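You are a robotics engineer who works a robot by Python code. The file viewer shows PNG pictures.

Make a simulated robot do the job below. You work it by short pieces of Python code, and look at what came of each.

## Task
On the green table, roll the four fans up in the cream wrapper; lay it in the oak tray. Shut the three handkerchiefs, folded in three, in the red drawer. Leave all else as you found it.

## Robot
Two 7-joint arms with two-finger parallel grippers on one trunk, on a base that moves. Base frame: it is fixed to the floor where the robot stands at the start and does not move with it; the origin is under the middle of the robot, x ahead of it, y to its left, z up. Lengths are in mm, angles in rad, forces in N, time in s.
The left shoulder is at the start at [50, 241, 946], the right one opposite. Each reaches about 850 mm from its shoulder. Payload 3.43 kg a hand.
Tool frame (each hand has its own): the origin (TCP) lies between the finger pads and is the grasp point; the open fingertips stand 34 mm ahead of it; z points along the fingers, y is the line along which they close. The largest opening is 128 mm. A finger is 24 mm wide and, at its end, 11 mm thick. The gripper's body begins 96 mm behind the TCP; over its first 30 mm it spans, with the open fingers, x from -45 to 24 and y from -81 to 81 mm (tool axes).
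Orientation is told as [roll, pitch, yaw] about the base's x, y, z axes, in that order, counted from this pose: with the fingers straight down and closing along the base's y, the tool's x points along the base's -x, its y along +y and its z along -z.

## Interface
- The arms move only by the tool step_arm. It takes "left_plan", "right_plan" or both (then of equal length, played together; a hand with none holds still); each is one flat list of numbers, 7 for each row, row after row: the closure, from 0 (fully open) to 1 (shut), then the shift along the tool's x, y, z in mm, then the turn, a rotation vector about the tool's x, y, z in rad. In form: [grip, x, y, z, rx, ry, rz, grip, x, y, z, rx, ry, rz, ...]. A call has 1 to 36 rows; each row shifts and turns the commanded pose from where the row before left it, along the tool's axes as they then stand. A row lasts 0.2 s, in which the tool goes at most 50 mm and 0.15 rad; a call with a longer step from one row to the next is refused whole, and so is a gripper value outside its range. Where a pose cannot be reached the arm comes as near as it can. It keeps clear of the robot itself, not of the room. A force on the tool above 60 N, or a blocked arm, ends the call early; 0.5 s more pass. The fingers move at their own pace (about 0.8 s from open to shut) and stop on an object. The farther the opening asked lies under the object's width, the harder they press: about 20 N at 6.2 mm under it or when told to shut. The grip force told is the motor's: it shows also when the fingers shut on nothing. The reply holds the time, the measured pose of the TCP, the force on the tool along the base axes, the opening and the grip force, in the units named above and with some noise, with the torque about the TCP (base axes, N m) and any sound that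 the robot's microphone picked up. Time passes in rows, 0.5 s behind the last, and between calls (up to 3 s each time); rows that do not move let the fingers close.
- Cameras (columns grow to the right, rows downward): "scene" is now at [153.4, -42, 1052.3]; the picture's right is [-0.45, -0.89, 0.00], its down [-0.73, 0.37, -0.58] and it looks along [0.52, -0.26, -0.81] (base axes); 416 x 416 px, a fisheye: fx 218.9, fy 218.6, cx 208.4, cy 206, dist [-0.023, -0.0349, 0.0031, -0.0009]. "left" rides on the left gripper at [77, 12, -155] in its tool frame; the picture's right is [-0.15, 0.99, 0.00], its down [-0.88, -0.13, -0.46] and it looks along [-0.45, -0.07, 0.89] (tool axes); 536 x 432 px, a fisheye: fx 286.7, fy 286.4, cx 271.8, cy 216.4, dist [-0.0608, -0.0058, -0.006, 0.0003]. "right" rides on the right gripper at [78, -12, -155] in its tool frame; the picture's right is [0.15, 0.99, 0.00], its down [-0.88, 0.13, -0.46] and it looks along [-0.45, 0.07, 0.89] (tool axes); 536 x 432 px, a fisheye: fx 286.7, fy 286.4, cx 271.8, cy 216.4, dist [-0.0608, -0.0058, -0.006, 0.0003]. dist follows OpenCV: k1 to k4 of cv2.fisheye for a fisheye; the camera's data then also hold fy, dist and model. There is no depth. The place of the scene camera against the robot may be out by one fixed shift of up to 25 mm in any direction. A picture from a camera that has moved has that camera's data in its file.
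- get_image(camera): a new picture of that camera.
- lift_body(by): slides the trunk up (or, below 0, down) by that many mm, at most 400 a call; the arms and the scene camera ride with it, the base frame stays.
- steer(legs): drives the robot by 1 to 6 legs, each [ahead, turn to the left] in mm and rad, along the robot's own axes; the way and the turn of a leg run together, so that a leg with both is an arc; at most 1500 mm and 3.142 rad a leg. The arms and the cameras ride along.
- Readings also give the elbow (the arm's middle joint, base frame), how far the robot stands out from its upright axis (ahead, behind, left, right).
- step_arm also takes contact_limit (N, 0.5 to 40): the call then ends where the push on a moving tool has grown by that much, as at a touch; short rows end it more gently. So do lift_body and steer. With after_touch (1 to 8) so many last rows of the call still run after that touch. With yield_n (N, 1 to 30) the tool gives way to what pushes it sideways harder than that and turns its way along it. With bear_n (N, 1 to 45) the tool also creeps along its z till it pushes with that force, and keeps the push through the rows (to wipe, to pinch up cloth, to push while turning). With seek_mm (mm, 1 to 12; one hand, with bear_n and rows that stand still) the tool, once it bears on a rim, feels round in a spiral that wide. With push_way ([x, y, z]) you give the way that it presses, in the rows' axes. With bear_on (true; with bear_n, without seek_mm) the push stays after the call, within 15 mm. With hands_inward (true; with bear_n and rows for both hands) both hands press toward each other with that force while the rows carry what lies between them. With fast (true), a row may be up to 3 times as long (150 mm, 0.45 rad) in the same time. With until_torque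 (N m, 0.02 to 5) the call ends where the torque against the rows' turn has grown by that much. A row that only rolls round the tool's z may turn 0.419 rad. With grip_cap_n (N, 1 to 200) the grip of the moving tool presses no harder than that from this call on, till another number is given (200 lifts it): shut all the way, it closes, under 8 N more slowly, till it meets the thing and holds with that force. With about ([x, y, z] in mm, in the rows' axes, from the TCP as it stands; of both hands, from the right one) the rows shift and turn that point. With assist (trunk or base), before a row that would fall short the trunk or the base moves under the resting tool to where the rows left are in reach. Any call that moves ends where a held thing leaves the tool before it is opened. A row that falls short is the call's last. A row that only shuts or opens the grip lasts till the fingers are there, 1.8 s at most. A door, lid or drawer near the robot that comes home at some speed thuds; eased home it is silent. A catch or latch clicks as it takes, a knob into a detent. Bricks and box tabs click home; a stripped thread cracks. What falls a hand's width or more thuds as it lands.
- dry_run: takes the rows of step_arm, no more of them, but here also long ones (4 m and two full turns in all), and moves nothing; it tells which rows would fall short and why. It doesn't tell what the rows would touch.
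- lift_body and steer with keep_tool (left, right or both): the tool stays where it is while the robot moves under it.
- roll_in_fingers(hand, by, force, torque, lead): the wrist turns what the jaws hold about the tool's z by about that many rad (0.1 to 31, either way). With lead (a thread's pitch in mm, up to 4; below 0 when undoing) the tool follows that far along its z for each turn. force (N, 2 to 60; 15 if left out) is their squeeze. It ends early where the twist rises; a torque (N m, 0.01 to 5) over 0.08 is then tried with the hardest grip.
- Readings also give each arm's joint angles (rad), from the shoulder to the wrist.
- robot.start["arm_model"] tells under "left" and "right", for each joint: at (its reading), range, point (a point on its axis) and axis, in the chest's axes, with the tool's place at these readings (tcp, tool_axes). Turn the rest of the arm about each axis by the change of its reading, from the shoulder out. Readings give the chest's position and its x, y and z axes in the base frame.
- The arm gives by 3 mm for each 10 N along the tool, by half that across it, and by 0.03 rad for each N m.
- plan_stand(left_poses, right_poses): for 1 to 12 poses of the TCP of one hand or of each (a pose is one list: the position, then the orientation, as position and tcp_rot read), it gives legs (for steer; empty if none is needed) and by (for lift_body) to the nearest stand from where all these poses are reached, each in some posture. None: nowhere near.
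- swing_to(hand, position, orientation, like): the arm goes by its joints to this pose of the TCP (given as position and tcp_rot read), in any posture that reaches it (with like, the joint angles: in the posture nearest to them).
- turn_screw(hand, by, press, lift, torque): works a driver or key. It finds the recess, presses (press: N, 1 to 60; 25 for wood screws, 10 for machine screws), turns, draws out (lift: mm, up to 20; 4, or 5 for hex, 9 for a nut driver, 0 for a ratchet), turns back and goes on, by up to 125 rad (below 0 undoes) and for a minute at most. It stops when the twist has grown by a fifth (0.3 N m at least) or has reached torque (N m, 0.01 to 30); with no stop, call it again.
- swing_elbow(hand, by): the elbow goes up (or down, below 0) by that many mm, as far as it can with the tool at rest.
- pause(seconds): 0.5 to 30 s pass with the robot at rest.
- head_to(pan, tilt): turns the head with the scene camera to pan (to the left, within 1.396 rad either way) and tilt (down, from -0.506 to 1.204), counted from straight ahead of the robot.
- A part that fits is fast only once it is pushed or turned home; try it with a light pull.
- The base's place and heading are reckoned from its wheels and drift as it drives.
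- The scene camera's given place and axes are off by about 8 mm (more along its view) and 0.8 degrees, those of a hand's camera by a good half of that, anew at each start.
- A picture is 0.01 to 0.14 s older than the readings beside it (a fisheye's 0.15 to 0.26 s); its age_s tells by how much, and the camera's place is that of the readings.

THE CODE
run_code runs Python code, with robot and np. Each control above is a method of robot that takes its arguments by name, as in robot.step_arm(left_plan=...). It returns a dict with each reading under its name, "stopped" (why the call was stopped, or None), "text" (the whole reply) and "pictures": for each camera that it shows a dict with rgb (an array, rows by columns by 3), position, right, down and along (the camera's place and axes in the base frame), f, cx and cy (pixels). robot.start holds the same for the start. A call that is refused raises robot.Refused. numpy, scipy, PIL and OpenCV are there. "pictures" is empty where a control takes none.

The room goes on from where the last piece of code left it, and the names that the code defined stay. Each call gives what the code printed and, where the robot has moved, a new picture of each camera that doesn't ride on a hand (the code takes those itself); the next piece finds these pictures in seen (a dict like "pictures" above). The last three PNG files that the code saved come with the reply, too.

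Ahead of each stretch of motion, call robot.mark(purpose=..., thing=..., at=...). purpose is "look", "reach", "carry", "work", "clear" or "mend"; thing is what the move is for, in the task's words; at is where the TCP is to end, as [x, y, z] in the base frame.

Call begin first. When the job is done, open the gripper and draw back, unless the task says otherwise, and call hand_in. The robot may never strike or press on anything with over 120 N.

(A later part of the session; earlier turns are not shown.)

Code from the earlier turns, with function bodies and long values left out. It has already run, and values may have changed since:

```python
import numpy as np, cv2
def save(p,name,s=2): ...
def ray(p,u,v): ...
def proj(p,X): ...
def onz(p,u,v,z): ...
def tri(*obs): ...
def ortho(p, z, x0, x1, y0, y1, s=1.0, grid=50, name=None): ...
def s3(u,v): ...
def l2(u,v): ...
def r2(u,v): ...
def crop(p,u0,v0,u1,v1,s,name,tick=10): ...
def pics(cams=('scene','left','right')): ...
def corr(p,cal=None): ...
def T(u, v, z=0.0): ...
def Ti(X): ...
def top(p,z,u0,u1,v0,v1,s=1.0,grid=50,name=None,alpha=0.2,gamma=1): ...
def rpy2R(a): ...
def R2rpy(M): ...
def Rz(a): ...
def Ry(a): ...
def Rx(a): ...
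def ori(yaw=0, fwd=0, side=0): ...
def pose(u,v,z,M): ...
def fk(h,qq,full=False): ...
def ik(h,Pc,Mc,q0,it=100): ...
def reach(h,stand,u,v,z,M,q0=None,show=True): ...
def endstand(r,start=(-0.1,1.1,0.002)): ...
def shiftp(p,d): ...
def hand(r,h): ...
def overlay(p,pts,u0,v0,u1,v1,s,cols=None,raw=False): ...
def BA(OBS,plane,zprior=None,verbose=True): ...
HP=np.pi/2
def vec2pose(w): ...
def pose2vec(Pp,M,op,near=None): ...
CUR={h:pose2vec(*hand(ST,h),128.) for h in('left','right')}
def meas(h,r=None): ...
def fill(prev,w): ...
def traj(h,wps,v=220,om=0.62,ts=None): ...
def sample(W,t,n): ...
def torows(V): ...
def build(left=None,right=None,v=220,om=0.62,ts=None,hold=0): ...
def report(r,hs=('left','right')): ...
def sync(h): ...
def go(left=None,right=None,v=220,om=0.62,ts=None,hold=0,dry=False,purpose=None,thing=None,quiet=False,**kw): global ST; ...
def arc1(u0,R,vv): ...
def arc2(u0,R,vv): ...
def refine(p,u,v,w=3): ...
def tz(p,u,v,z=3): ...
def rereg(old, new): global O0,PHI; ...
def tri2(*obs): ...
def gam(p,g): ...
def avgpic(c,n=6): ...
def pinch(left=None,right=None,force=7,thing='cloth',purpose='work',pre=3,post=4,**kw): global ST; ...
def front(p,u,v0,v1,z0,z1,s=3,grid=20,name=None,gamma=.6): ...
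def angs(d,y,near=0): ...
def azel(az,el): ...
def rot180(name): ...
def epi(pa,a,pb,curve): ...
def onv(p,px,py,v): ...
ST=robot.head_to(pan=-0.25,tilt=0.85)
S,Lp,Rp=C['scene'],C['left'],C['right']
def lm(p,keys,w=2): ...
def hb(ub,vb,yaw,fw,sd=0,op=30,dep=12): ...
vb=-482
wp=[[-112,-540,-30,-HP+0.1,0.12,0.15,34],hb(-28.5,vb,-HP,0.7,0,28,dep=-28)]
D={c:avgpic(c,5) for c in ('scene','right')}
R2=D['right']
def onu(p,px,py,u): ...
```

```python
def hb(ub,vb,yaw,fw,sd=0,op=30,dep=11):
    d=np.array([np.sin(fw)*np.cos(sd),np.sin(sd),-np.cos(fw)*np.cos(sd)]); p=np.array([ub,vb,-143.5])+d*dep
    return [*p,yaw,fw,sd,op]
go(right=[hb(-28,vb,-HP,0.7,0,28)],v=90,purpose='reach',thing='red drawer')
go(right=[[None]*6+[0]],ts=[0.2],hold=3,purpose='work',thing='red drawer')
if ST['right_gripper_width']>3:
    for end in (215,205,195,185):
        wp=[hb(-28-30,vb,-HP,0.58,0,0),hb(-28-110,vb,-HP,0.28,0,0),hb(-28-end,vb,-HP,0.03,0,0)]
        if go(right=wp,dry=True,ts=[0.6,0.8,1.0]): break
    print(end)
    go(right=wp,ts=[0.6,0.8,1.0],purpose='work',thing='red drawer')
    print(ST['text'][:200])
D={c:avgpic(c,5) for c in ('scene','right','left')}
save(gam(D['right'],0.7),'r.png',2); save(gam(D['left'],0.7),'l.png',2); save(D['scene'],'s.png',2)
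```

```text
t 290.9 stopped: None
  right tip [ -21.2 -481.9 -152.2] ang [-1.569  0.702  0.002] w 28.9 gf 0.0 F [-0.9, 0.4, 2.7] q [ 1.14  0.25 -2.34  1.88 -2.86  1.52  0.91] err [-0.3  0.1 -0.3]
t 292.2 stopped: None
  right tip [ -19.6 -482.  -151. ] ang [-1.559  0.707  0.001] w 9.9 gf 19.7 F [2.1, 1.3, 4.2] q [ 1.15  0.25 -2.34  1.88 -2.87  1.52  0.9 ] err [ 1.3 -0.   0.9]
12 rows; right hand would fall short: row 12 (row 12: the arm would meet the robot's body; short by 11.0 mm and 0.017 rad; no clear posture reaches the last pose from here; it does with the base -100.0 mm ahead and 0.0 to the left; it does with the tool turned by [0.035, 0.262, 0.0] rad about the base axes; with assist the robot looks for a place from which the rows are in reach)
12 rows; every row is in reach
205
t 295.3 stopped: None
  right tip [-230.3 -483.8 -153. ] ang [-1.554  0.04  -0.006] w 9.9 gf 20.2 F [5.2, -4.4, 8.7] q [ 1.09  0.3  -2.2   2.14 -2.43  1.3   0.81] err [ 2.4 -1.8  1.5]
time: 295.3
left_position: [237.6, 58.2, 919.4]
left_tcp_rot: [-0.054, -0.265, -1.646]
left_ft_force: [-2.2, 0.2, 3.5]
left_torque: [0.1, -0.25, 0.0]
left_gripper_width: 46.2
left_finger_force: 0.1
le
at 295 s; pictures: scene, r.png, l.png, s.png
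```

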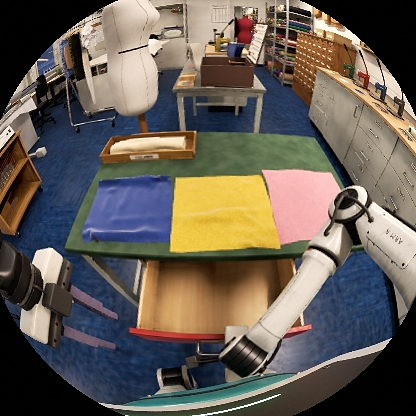

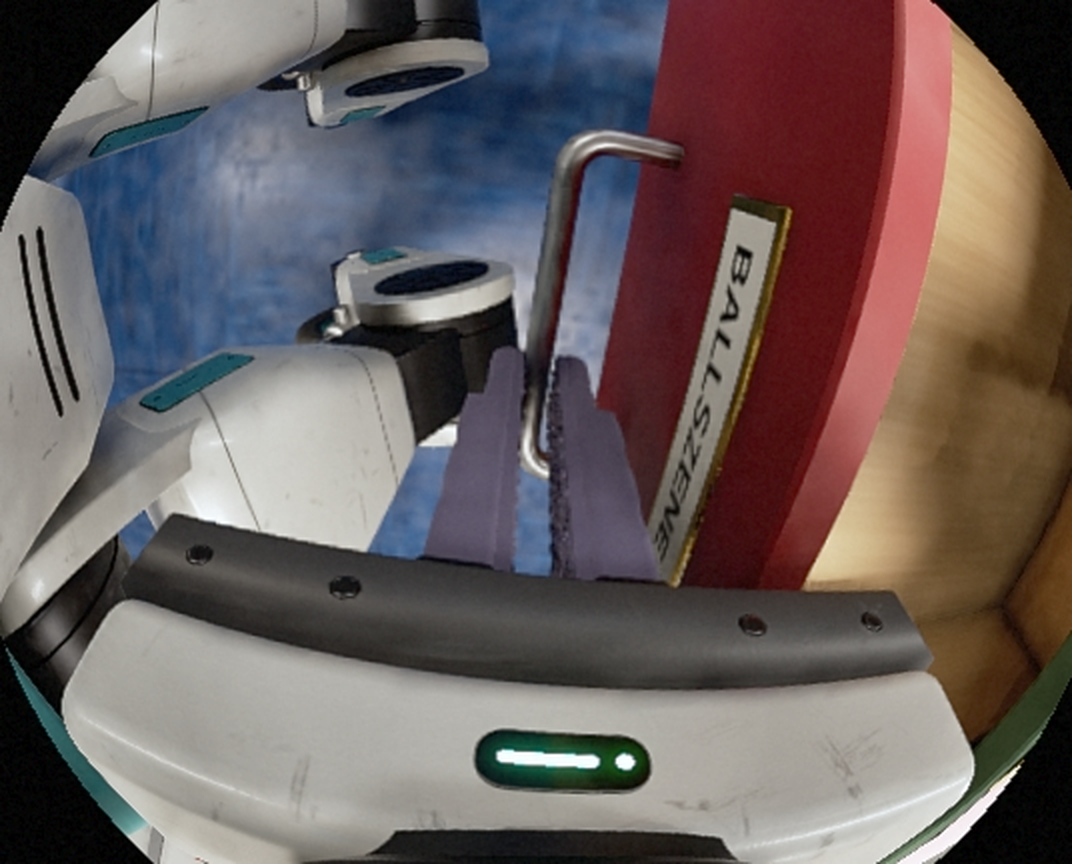

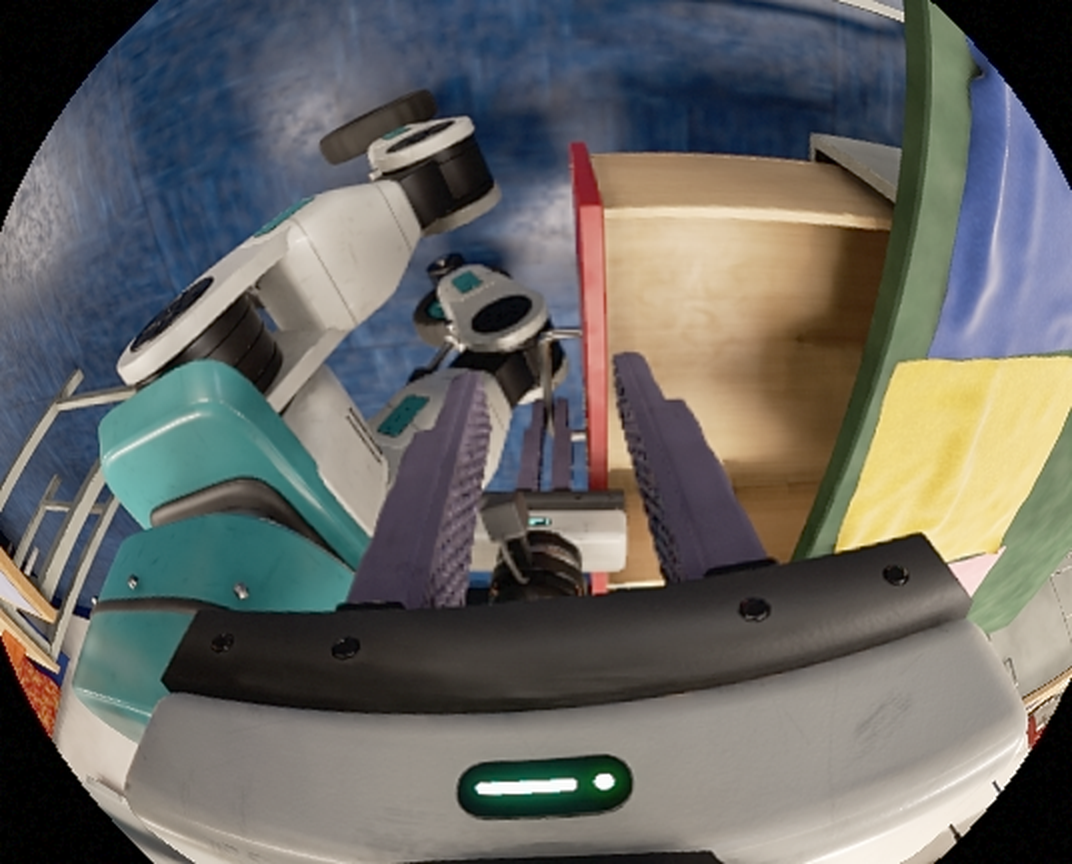

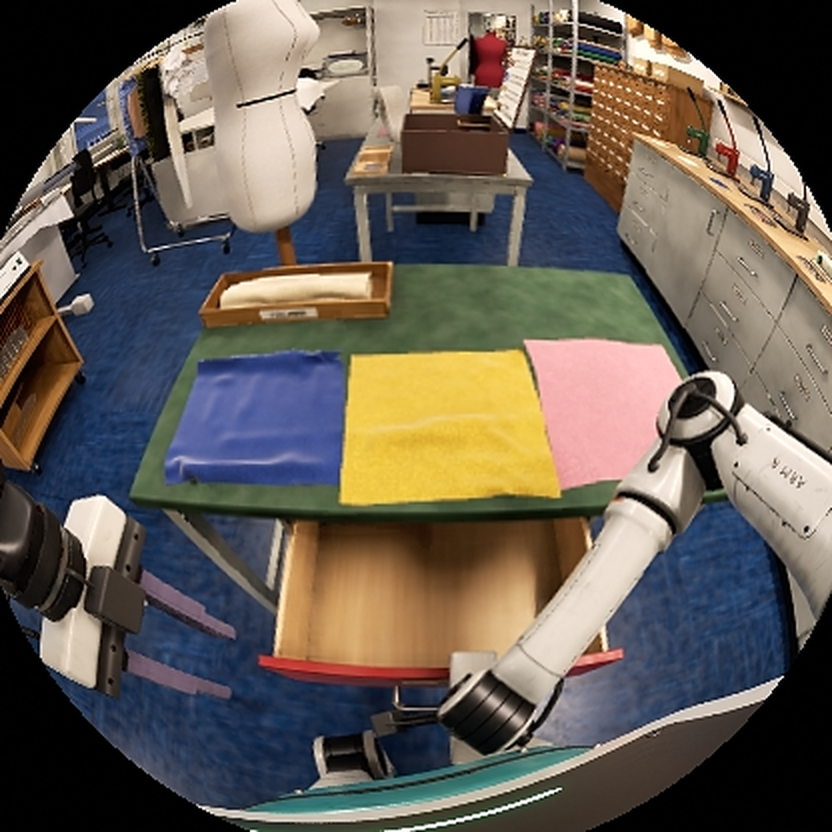

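```python
S,Lp,Rp=D['scene'],D['left'],D['right']
crop(gam(S,0.7),120,250,320,350,5,'s.png'); crop(gam(Lp,0.7),275,60,460,305,4,'l.png'); crop(gam(Rp,0.55),390,0,536,400,2,'r.png')
print('panel top-left outer',tri2((S,129.5,332),(Lp,288.5,103)),'inner',tri2((S,129.5,328),(Lp,301,102)))
print('left wall top inner',[onu(S,138.5,327,-180)], 'junction')
for z in (-165,-175,-185):
    print(z,'scene L',tz(S,153.5,325,z).round(0),tz(S,159,263,z).round(0),'scene R',tz(S,267,265,z).round(0),'left cam R',tz(Lp,350,241,z).round(0),tz(Lp,390,241,z).round(0),'right cam R',tz(Rp,450,307,z).round(0),tz(Rp,501,303,z).round(0),'back',tz(Rp,530,240,z).round(0))
```

```text
panel top-left outer (array([-199.1, -239.2,  -33.6]), [0.1, 0.1]) inner (array([-187. , -238.2,  -33.3]), [1.7, 1.7])
left wall top inner [array([-180. , -253.9,  -52.7])] junction
-165 scene L [-153. -262. -165.] [  56. -256. -165.] scene R [  51. -607. -165.] left cam R [ -66. -616. -165.] [  37. -625. -165.] right cam R [  38. -615. -165.] [ 193. -622. -165.] back [ 168. -496. -165.]
-175 scene L [-152. -259. -175.] [  60. -253. -175.] scene R [  56. -610. -175.] left cam R [ -63. -627. -175.] [  42. -636. -175.] right cam R [  53. -625. -175.] [ 215. -633. -175.] back [ 189. -501. -175.]
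-185 scene L [-151. -257. -185.] [  65. -251. -185.] scene R [  60. -613. -185.] left cam R [ -60. -638. -185.] [  48. -648. -185.] right cam R [  67. -635. -185.] [ 237. -644. -185.] back [ 210. -505. -185.]
at 295 s; pictures: s.png, l.png, r.png
```

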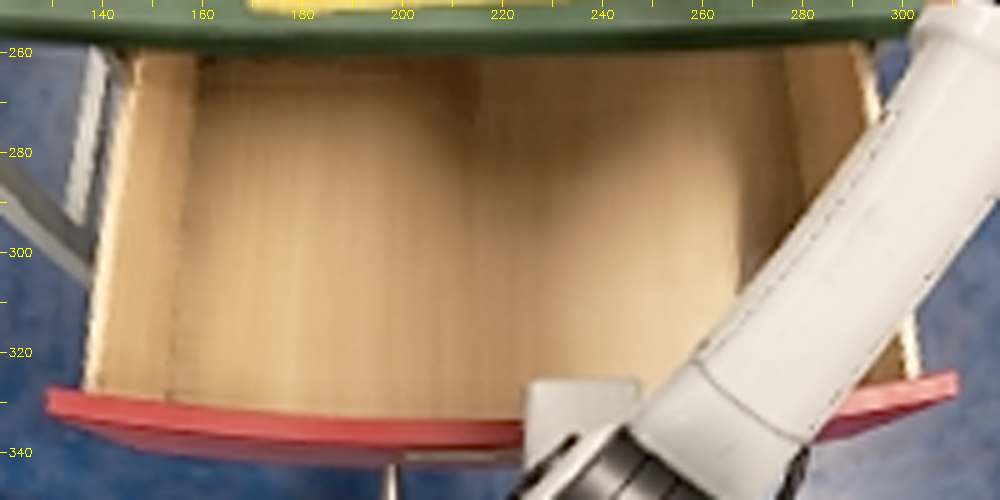

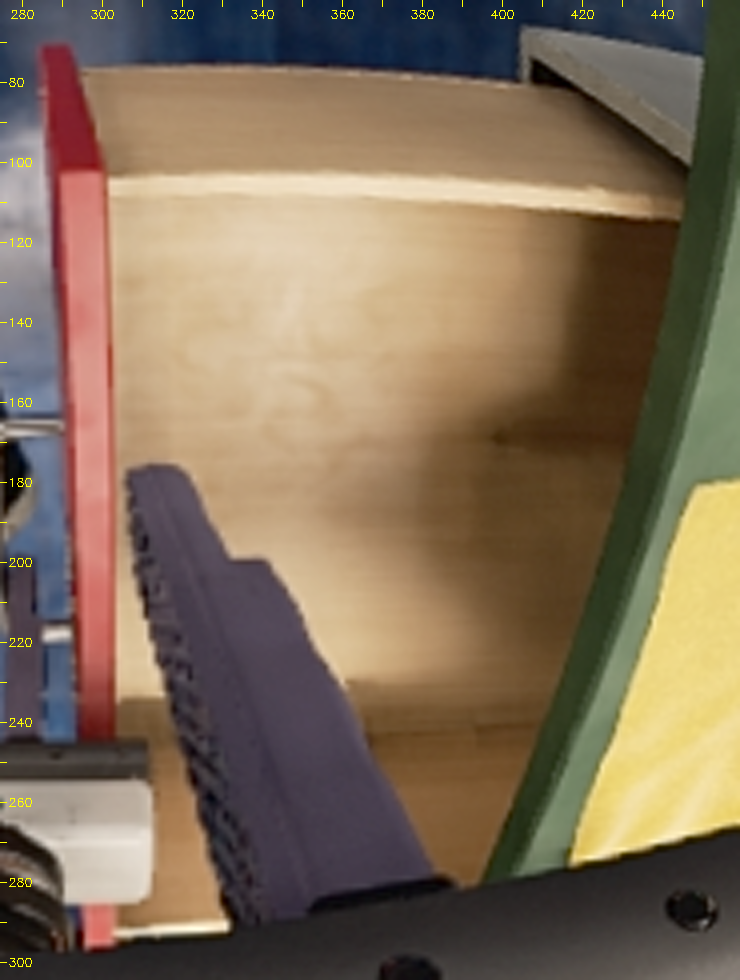

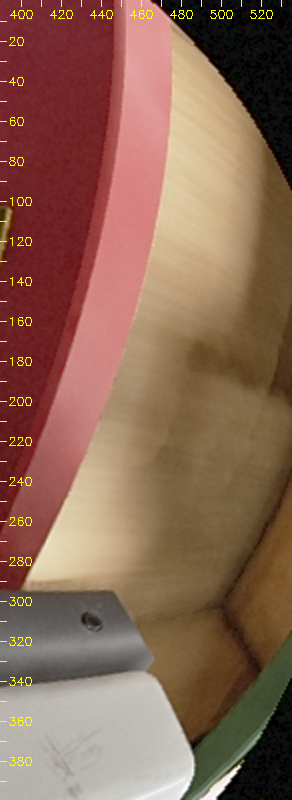

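```python
print('floor R',[ (z,tz(Lp,372,243,z).round(0),tz(S,278,268,z).round(0)) for z in(-172,-180,-188)])
print('knot',tri2((Lp,399,169),(Rp,484,178)))
top(S,4,-40,340,-920,10,1.1,50,'t.png')
def edges(p,u0,u1,v0,v1,hsvtest,s=2):
    pass
sync('right')
uh=CUR['right'][0]
R=[[uh-2,-482,-152,-HP,0.03,0,19],[uh-3,-484,-110,-HP,0.0,0,19],[uh+2,-500,-15,-HP,-0.08,0.03,24],[-70,-560,55,-HP+0.03,-0.03,0,46],[98,-583,40,-HP+0.055,0,0,46]]
print(go(right=R,dry=True,ts=[0.4,0.4,0.6,0.9,0.9]))
L=[[-60,-300,100,3*HP+0.055,0,-0.1,46],[91,-341,40,3*HP+0.055,0,0,46]]
print(go(left=L,dry=True))
```

```text
floor R [(-172, array([  -7., -636., -172.]), array([  41., -646., -172.])), (-180, array([  -3., -645., -180.]), array([  45., -648., -180.])), (-188, array([   0., -654., -188.]), array([  48., -651., -188.]))]
knot (array([  31.8, -444.6, -205.9]), [1.5, 1.5])
16 rows; right hand would fall short: row 6, 7, 8, 9, 10, 11 (row 6: the arm would meet the robot's body; short by 20.0 mm and 0.017 rad; another posture of the arm reaches the last pose; with assist the robot looks for a place from which the rows are in reach)
False
9 rows; every row is in reach
True
at 295 s; pictures: scene, t.png
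```

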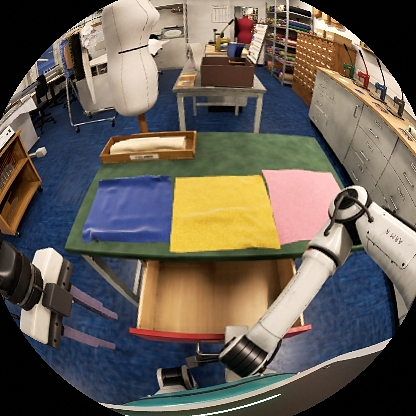

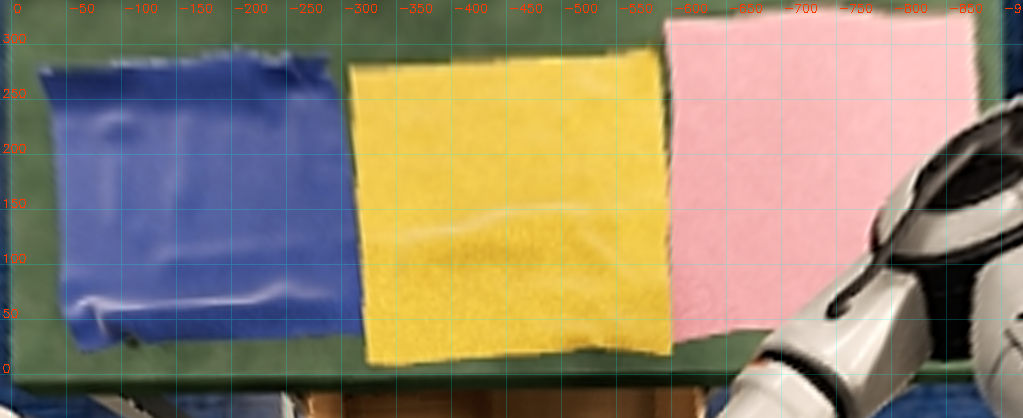

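```python
for v1,v2,sd in ((-520,-580,0.15),(-540,-620,0.25),(-530,-600,0.35)):
    R=[[uh-2,-482,-150,-HP,0.03,0,19],[uh-3,-486,-120,-HP,0.0,0.0,19],[uh-3,v1,-75,-HP,-0.03,sd*.5,19],[uh+0,v2,-15,-HP,-0.08,sd,24],[-70,v2,55,-HP+0.03,-0.03,sd*.6,46],[98,-583,40,-HP+0.055,0,0,46]]
    print(go(right=R,dry=True,ts=[0.4,0.3,0.4,0.5,0.9,0.9]))
```

```text
17 rows; right hand would fall short: row 6, 7, 8, 10, 11, 12 (row 6: the arm would meet the robot's body; short by 31.0 mm and 0.035 rad; another posture of the arm reaches the last pose; with assist the robot looks for a place from which the rows are in reach)
False
18 rows; right hand would fall short: row 5, 6, 7, 8, 10 (row 5: the arm would meet the robot's body; short by 9.0 mm and 0.017 rad; another posture of the arm reaches the last pose; with assist the robot looks for a place from which the rows are in reach)
False
17 rows; right hand would fall short: row 5, 6, 7, 8 (row 5: the arm would meet the robot's body; short by 18.0 mm and 0.052 rad; another posture of the arm reaches the last pose; with assist the robot looks for a place from which the rows are in reach)
False
at 295 s; pictures: scene
```

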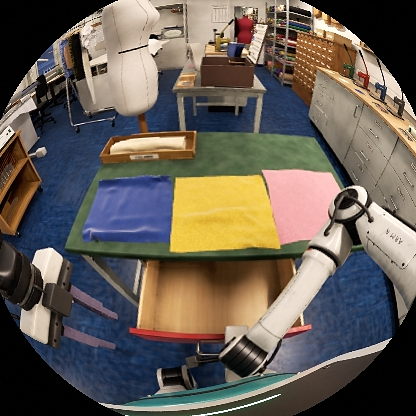

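```python
for f in (0.25,0.35,0.45):
    R=[[uh-2,-482,-150,-HP,0.03,0,19],[-237,-484,-122,-HP,-0.4*f,0.0,19],[-238,-490,-75,-HP,-f,0.03,19],[-228,-505,-15,-HP,-f*1.1,0.06,24],[-70,-560,55,-HP+0.03,-0.15,0.05,46],[98,-583,40,-HP+0.055,0,0,46]]
    ok=go(right=R,dry=True,ts=[0.4,0.35,0.4,0.4,0.9,0.9])
    if ok: break
print(f,ok)
```

```text
17 rows; every row is in reach
0.25 True
at 295 s; pictures: scene
```

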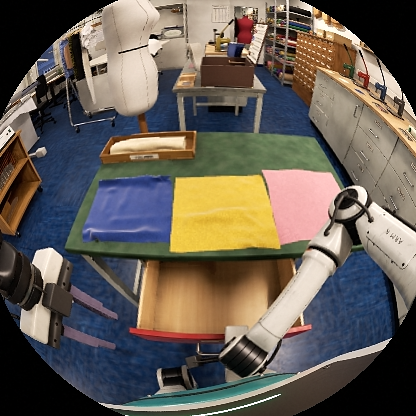

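```python
go(right=[[uh-1,None,None,None,None,None,19]],ts=[0.2],hold=0,purpose='clear',thing='red drawer',quiet=True)
R=[[-236,-484,-122,-HP,-0.1,0.0,19],[-238,-490,-75,-HP,-0.25,0.03,19],[-228,-505,-15,-HP,-0.275,0.06,24],[-70,-560,55,-HP+0.03,-0.15,0.05,46],[98,-583,40,-HP+0.055,0,0,46]]
c=CUR['left']
L=[[*c[:6],46],[-205,-259,109,c[3],c[4],c[5],46],[-170,-268,106,c[3],-0.03,-0.22,46],[-50,-303,85,3*HP+0.055,0,-0.1,46],[91,-341,40,3*HP+0.055,0,0,46]]
ts=[0.45,0.35,0.4,0.9,1.0]
if go(left=L,right=R,ts=ts,dry=True):
    go(left=L,right=R,ts=ts,purpose='reach',thing='yellow handkerchief')
D={c:avgpic(c,5) for c in ('scene','right','left')}
top(D['right'],4,-20,330,-700,-400,2.5,20,'r.png'); top(D['left'],4,-20,330,-480,-180,2.5,20,'l.png'); save(D['scene'],'s.png',2)
```

```text
16 rows; every row is in reach
t 299.8 stopped: None
  left tip [  90.4 -341.1   40.4] ang [ 4.769 -0.002  0.002] w 46.2 gf 0.0 F [-0.4, 0.8, 0.3] q [ 1.34 -0.01 -1.38  1.01 -1.87  1.61  2.35] err [-0.6 -0.1  0.4]
  right tip [  95.2 -587.4   34. ] ang [-1.533 -0.011  0.009] w 44.9 gf 0.0 F [-0.2, 0.3, 1.0] q [ 1.63  0.87 -1.87  1.71 -1.55  1.32 -0.52] err [-2.8 -4.4 -6. ]
at 300 s; pictures: scene, r.png, l.png, s.png
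```

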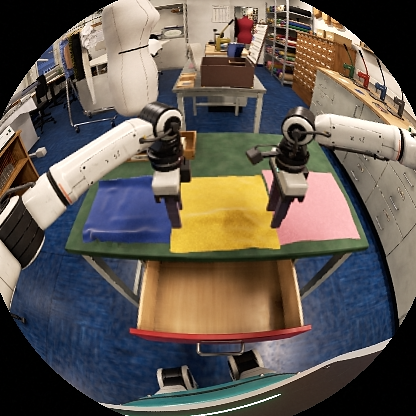

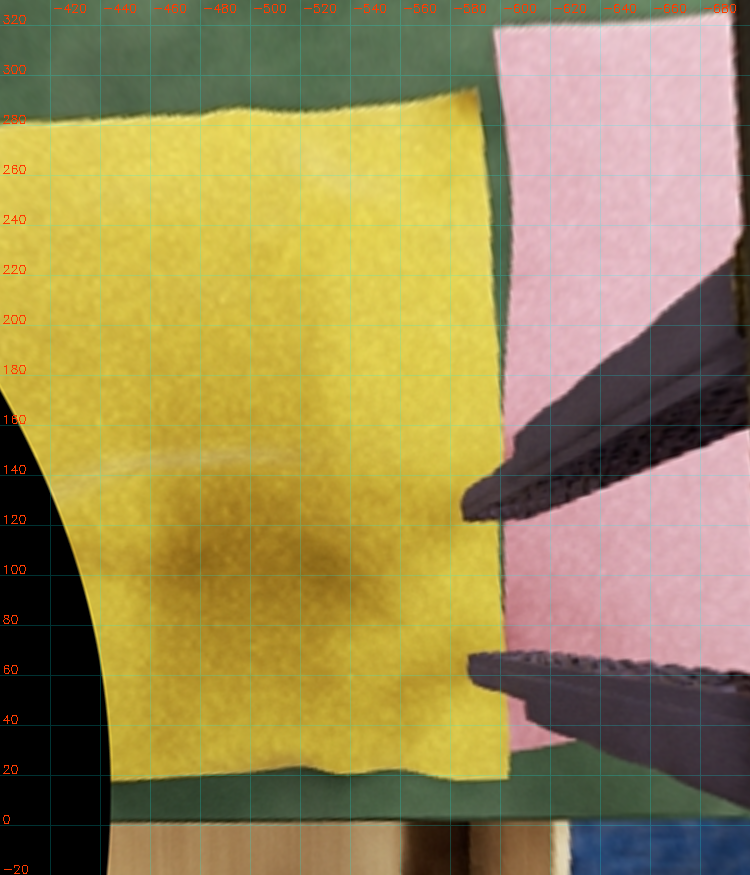

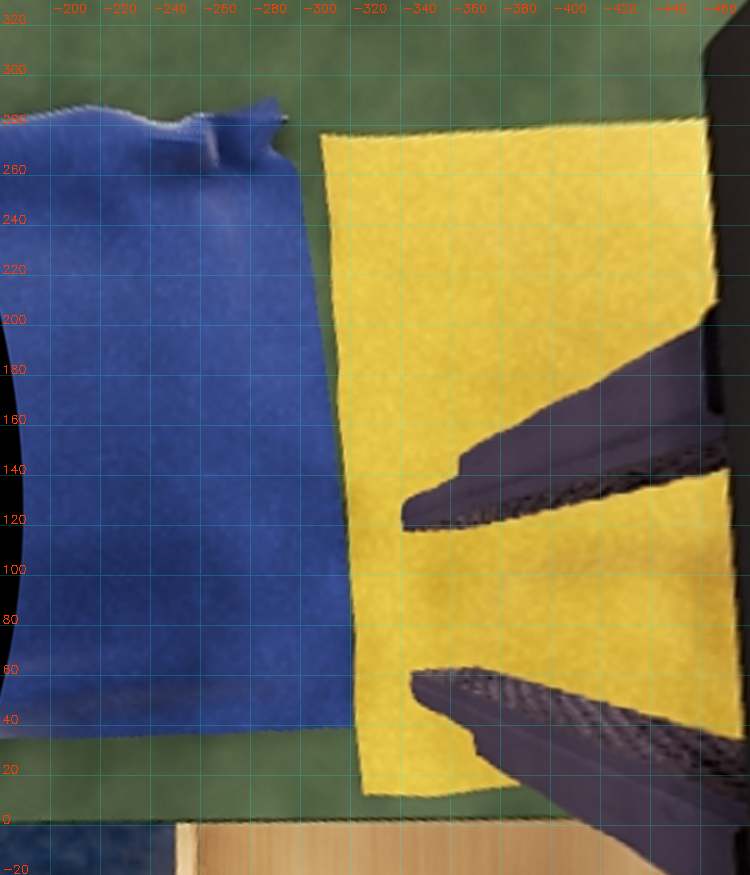

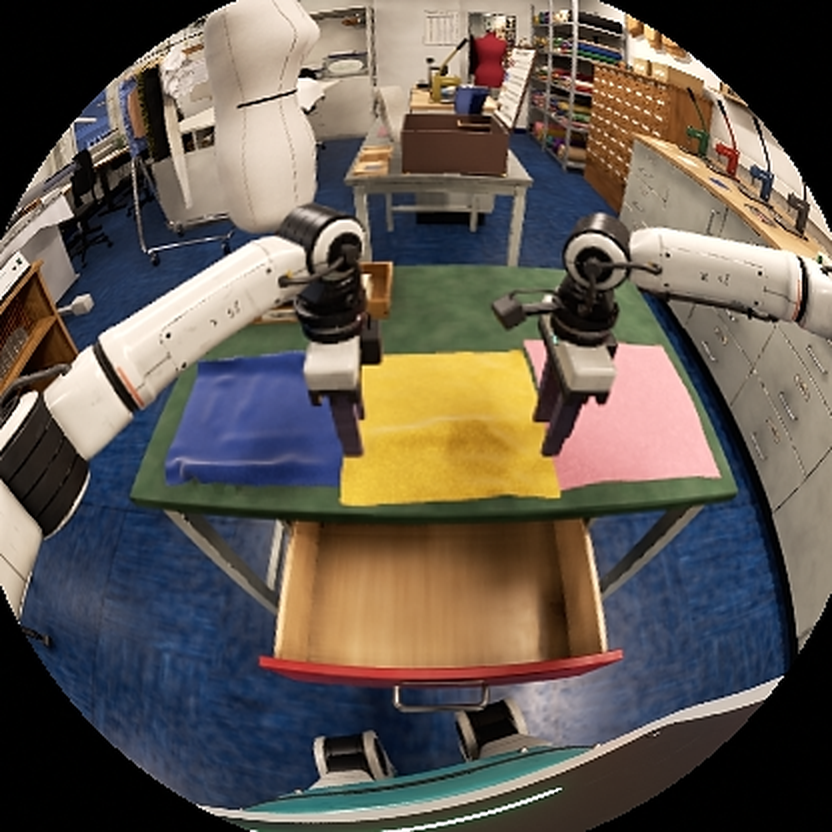

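```python
sync('left');sync('right')
go(left=[[92,-340,4.8,3*HP+0.05,0,0,48]],right=[[100,-582,4.8,-HP+0.04,0,0,48]],ts=[0.8],purpose='reach',thing='yellow handkerchief')
pinch(left=1,right=1,force=7,thing='yellow handkerchief')
D={c:avgpic(c,4) for c in ('scene','right','left')}
top(D['scene'],4,-40,330,-680,-240,2,20,'s.png'); save(D['right'],'r.png',2)
```

```text
t 301.1 stopped: None
  left tip [  93.2 -339.9    4.2] ang [ 4.76  -0.002 -0.007] w 46.2 gf 0.0 F [-1.4, -1.1, 2.8] q [ 1.29 -0.02 -1.4   0.96 -1.89  1.54  2.31] err [ 1.2  0.1 -0.6]
  right tip [  99.8 -583.     5. ] ang [-1.533 -0.003 -0.   ] w 47.9 gf 0.1 F [-0.7, 0.4, 1.2] q [ 1.6   0.83 -1.92  1.67 -1.58  1.25 -0.51] err [-0.2 -1.   0.2]
t 309.1 stopped: None
  left tip [  92.1 -340.7    3.6] ang [ 4.759 -0.004 -0.005] w 4.1 gf 2.8 F [-3.4, -0.1, 6.2] q [ 1.29 -0.03 -1.4   0.95 -1.89  1.54  2.31] err [ 0.1 -0.7 -1.2]
  right tip [  99.8 -582.2    4.1] ang [-1.528 -0.     0.   ] w 6.5 gf 5.5 F [-0.8, 0.7, 8.5] q [ 1.59  0.82 -1.91  1.66 -1.58  1.25 -0.51] err [-0.2 -0.2 -0.7]
at 309 s; pictures: scene, s.png, r.png
```

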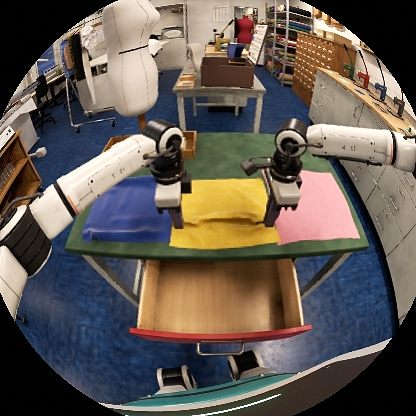

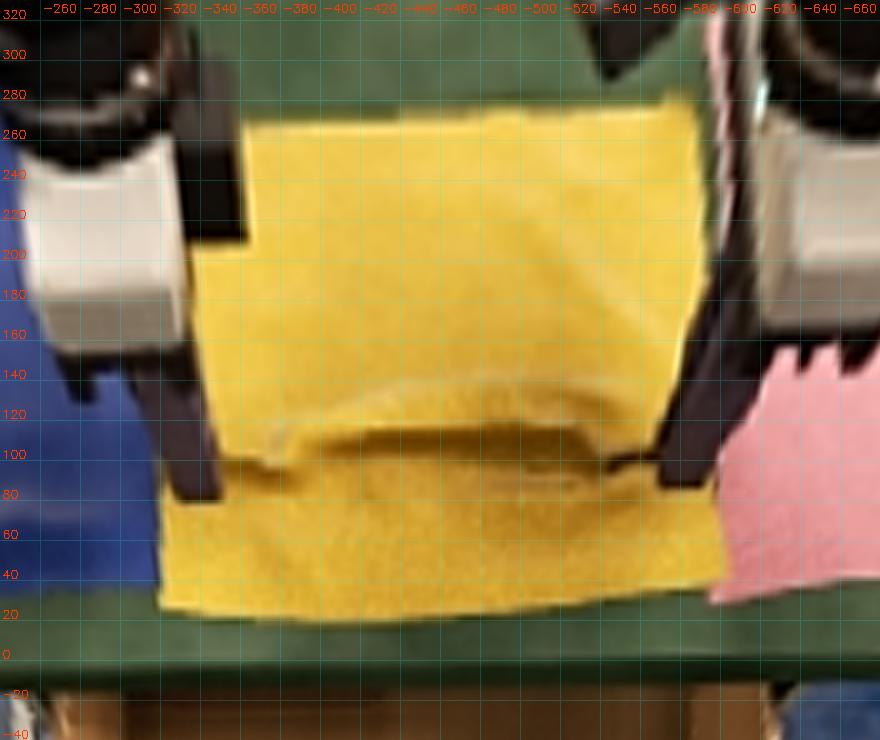

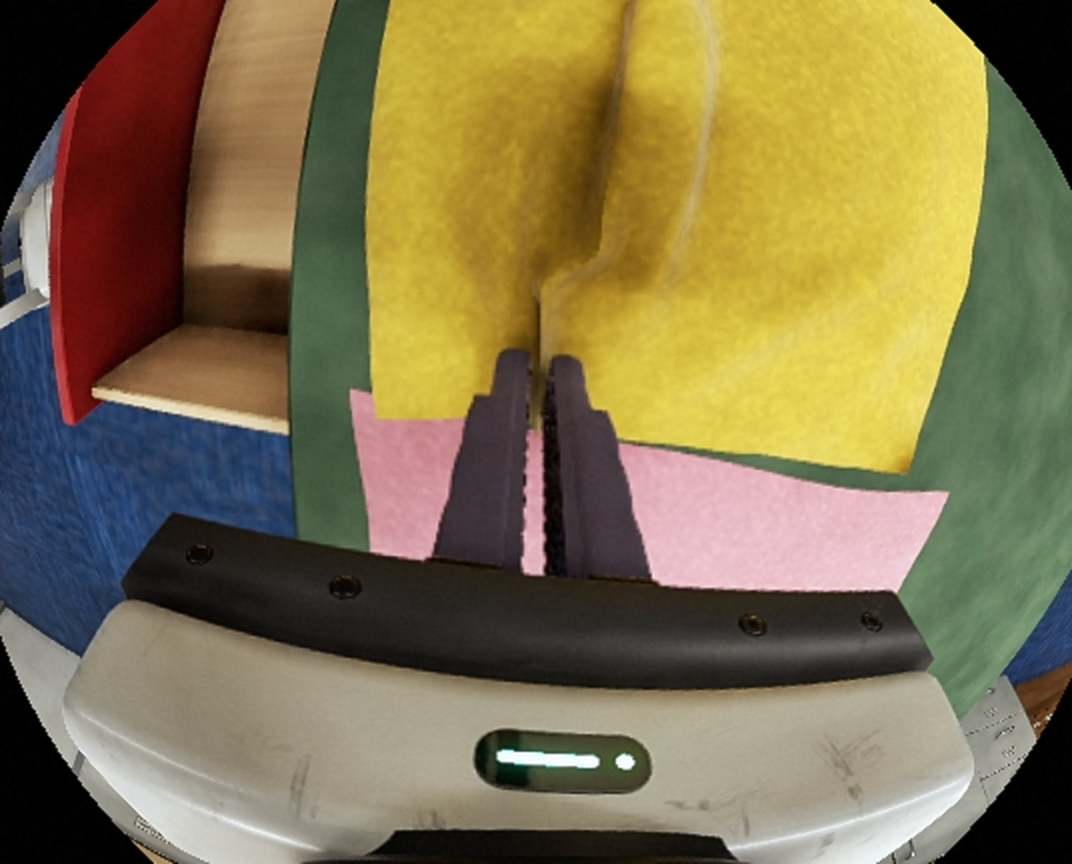

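```python
print(ST['text'])
r=robot.get_image(camera='left'); print({k:r[k] for k in r if 'gripper' in k or 'finger' in k or k=='time'})
```

```text
time: 309.1
left_position: [526.6, -79.4, 814.7]
left_tcp_rot: [-0.004, -0.005, -1.675]
left_ft_force: [-3.4, -0.1, 6.2]
left_mean force: [-3.07, -0.07, 6.91]
left_torque: [0.02, -0.07, 0.34]
left_gripper_width: 4.1
left_finger_force: 2.8
left_joint angles: [1.29, -0.026, -1.405, 0.949, -1.892, 1.545, 2.311]
left_elbow: [315.0, 133.0, 1064.0]
right_position: [497.9, -319.4, 815.2]
right_tcp_rot: [0.0, 0.0, -1.679]
right_ft_force: [-0.8, 0.7, 8.5]
right_mean force: [-0.79, 0.78, 6.57]
right_torque: [-0.14, 0.02, 0.06]
right_gripper_width: 6.5
right_finger_force: 5.5
right_joint angles: [1.593, 0.824, -1.909, 1.663, -1.583, 1.251, -0.511]
right_elbow: [318.0, -540.0, 1145.0]
left joints allow a turn about the tool's z of: [5.236, -0.698]
right joints allow a turn about the tool's z of: [3.491, -2.443]
trunk travel left (down, up): [-318.0, 83.0]
robot x, y, heading: [-7.3, -122.0, 0.116]
stands out: [600.0, 280.0, 290.0, 530.0]
chest position: [-7.7, -117.8, 1146.9]
chest axes: [[0.9936, 0.1128, 0.0013], [-0.1128, 0.9936, -0.0005], [-0.0014, 0.0003, 1.0]]
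head pan, tilt: [-0.25, 0.852]
{}
at 309 s; pictures: none, as the robot has not moved
```

```python
cl,cr=CUR['left'],CUR['right']
go(left=[[None,None,cl[2]+2.5,None,None,None,0]],right=[[None,None,cr[2]+2.5,None,None,None,0]],ts=[0.4],hold=1,purpose='work',thing='yellow handkerchief')
```

```text
t 310.8 stopped: None
  left tip [  93.5 -340.2    3.8] ang [ 4.759  0.004 -0.005] w 2.0 gf 19.9 F [-1.3, -0.1, 2.6] q [ 1.29 -0.02 -1.4   0.96 -1.9   1.54  2.32] err [ 1.4  0.6 -2.3]
  right tip [  99.9 -582.2    4.5] ang [-1.526 -0.002 -0.   ] w 6.1 gf 5.0 F [0.2, 1.4, 2.3] q [ 1.6   0.83 -1.91  1.66 -1.58  1.25 -0.51] err [ 0.1 -0.1 -2.1]
at 311 s; pictures: scene
```

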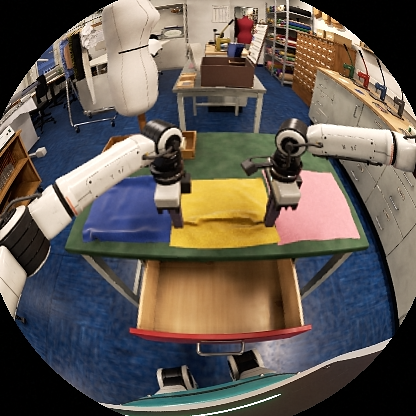

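```python
robot.mark(purpose='mend',thing='yellow handkerchief',at=[float(x) for x in vec2pose(CUR['right'])[0]])
ST=robot.step_arm(right_plan=[1,0,0,-1.0,0,0,0, 1,0,0,0,0,0,0],grip_cap_n=200); CUR['right'][2]+=1; report(ST)
print(ST['text'][:60], ST['stopped'])
D={c:avgpic(c,3) for c in ('right',)}
crop(D['right'],220,120,320,300,5,'r.png')
```

```text
t 311.2 stopped: None
  left tip [  93.6 -340.1    3.7] ang [ 4.759  0.005 -0.005] w 2.0 gf 20.4 F [-1.5, 0.0, 2.7] q [ 1.29 -0.02 -1.4   0.96 -1.9   1.54  2.32] err [ 1.5  0.6 -2.4]
  right tip [ 100.  -582.2    4.4] ang [-1.528 -0.002 -0.   ] w 6.1 gf 5.0 F [-0.2, 1.4, 2.6] q [ 1.6   0.83 -1.91  1.66 -1.58  1.25 -0.51] err [ 0.2 -0.1 -3.2]
time: 311.2
left_position: [527.9, -79.0, 814.8]
left_tcp_ro None
at 311 s; pictures: scene, r.png
```

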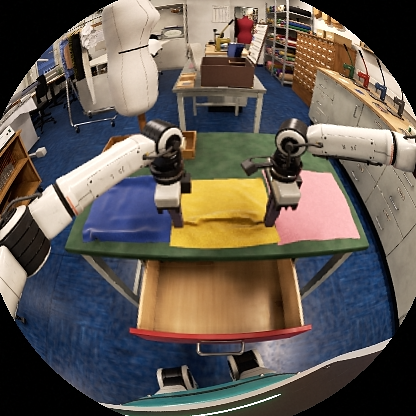

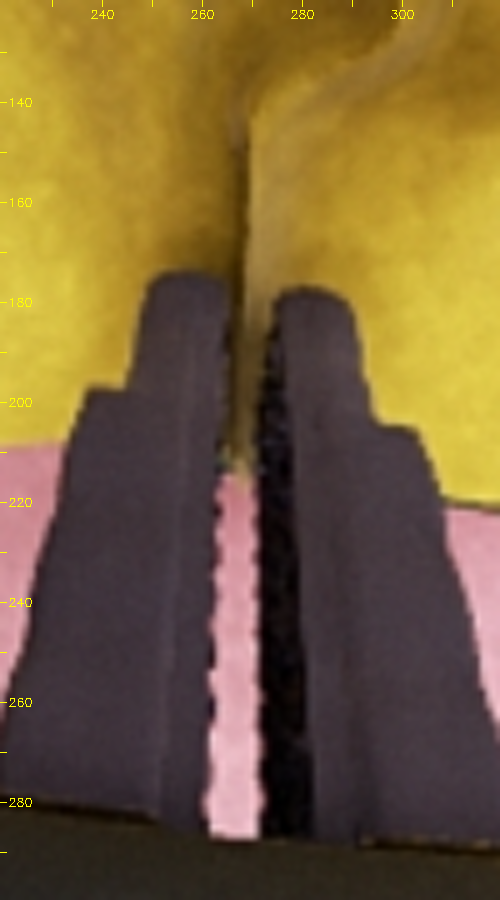

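```python
g=1-11/128
ST=robot.step_arm(right_plan=[g,0,0,0,0,0,0, 1,0,0,0,0,0,0, 1,0,0,0,0,0,0]); report(ST)
D={c:avgpic(c,3) for c in ('right',)}
crop(D['right'],220,120,320,300,5,'r.png')
```

```text
t 313.2 stopped: None
  left tip [  93.7 -340.1    3.7] ang [ 4.759  0.005 -0.005] w 2.0 gf 19.9 F [-1.6, 0.0, 3.1] q [ 1.29 -0.02 -1.4   0.96 -1.9   1.54  2.32] err [ 1.6  0.6 -2.4]
  right tip [ 100.1 -582.4    4.2] ang [-1.526  0.002  0.002] w 2.0 gf 19.9 F [1.0, -0.1, 1.5] q [ 1.6   0.83 -1.91  1.67 -1.59  1.25 -0.51] err [ 0.3 -0.2 -3.4]
at 313 s; pictures: scene, r.png
```

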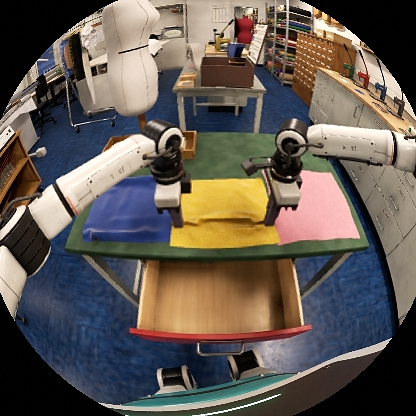

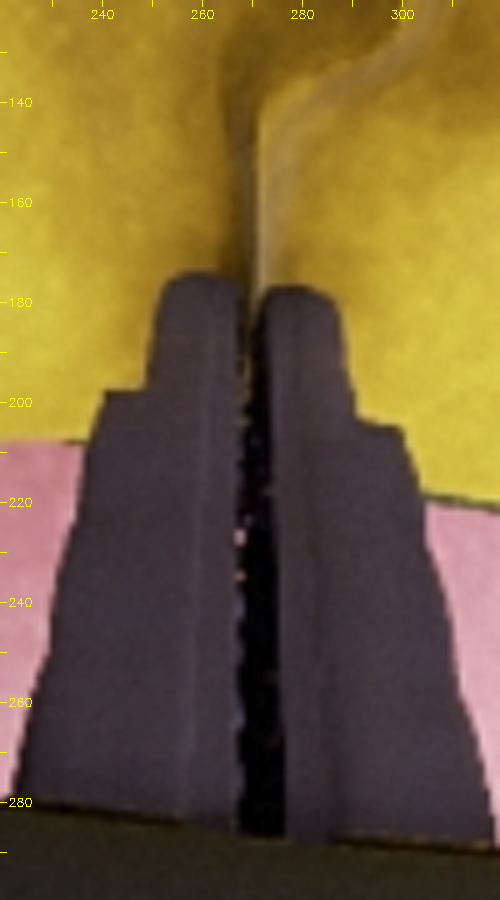

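```python
def clear2(u,z,f,op=0,up=-181):
    # side-view outline of fingers and body against table edge and drawer front
    ax=np.array([-np.sin(f),np.cos(f)]); n=np.array([np.cos(f),np.sin(f)]); P=np.array([u,z])
    def box(a0,a1,w): return [P+ax*a+n*s*w for a in np.linspace(a0,a1,14) for s in(-1,1)]+[P+ax*a+n*s for a in(a0,a1) for s in np.linspace(-w,w,60)]
    pts=np.array(box(0,45,12+op/2)+box(45,130,20+op/2)+box(130,180,81))
    def dist(u0,u1,z0,z1):
        dx=np.maximum(np.maximum(u0-pts[:,0],pts[:,0]-u1),0); dz=np.maximum(np.maximum(z0-pts[:,1],pts[:,1]-z1),0); return np.hypot(dx,dz).min()
    return round(dist(1,500,-26,4),1),round(dist(up-18,up,-190,-32),1)
def fold_path(uA,zf,H,E,S,f0=0.1):
    uh=uA-E   # where the far hem is to land
    p1=[(uh-12,zf+H+14,f0),(uh+2,zf+H-6,f0+0.04),(uh+36,zf+H-38,0.3),(uh+64,zf+H-68,0.45),(uh+80,zf+H-86,0.5)]
    return p1
p1=fold_path(15,-182,166,88,58)
p2=[(4,-118,0.5),(-10,-130,0.46),(-32,-140,0.38),(-46,-150,0.32),(-53,-156,0.27)]
for p in p1+p2: print(p,clear2(*p))
sync('left');sync('right')
lift=[(92,100,0),(78,182,-0.05),(5,192,-0.08),(-70,130,-0.03),(-86,40,0.05)]
def both(path,vl,vr,op=0,du=0,dz=0,yaw=0):
    return dict(left=[[u-du,vl,z,3*HP+yaw,f,0,op] for u,z,f in path],right=[[u+du,vr,z+dz,-HP+yaw,f,0,op] for u,z,f in path])
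go(**both(lift+p1+p2,-332,-576),dry=True,v=300,om=1.5)
```

```text
(-85, -2, 0.1) (np.float64(74.1), np.float64(88.9))
(-71, -22, 0.14) (np.float64(60.1), np.float64(98.3))
(-37, -54, 0.3) (np.float64(32.2), np.float64(83.2))
(-9, -84, 0.45) (np.float64(14.5), np.float64(51.9))
(7, -102, 0.5) (np.float64(11.3), np.float64(50.4))
(4, -118, 0.5) (np.float64(21.5), np.float64(40.1))
(-10, -130, 0.46) (np.float64(14.8), np.float64(28.7))
(-32, -140, 0.38) (np.float64(9.0), np.float64(17.4))
(-46, -150, 0.32) (np.float64(11.0), np.float64(10.1))
(-53, -156, 0.27) (np.float64(10.6), np.float64(9.3))
25 rows; every row is in reach
at 313 s; pictures: scene
```

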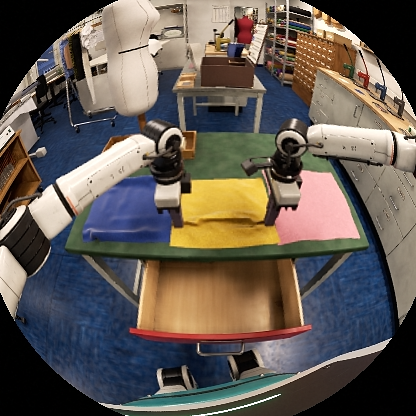

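```python
W=both(lift,-332,-576)
W['left'][0][:2]=[90,-338]; W['right'][0][:2]=[95,-582]
W['left'][1][1]=-336; W['right'][1][1]=-580
W['left'][2][1]=-334; W['right'][2][1]=-578
go(**W,ts=[0.8,0.7,0.7,0.7,0.9],hold=2,purpose='carry',thing='yellow handkerchief')
D={c:avgpic(c,2) for c in ('scene','right','left')}
save(D['scene'],'s.png',2); save(D['right'],'r.png',2); save(D['left'],'l.png',2)
```

```text
t 318.3 stopped: None
  left tip [ -85.7 -332.9   40.2] ang [4.713 0.044 0.005] w 2.0 gf 19.8 F [0.2, -0.9, 1.9] q [ 1.5   0.36 -1.7   1.97 -1.73  1.45  2.93] err [ 0.3 -0.9  0.2]
  right tip [ -84.3 -575.7   38.9] ang [-1.572  0.045 -0.007] w 2.0 gf 20.0 F [0.9, 0.0, 1.6] q [ 1.7   0.96 -1.97  2.42 -1.79  1.34  0.18] err [ 1.7  0.3 -1.1]
at 318 s; pictures: scene, s.png, r.png, l.png
```

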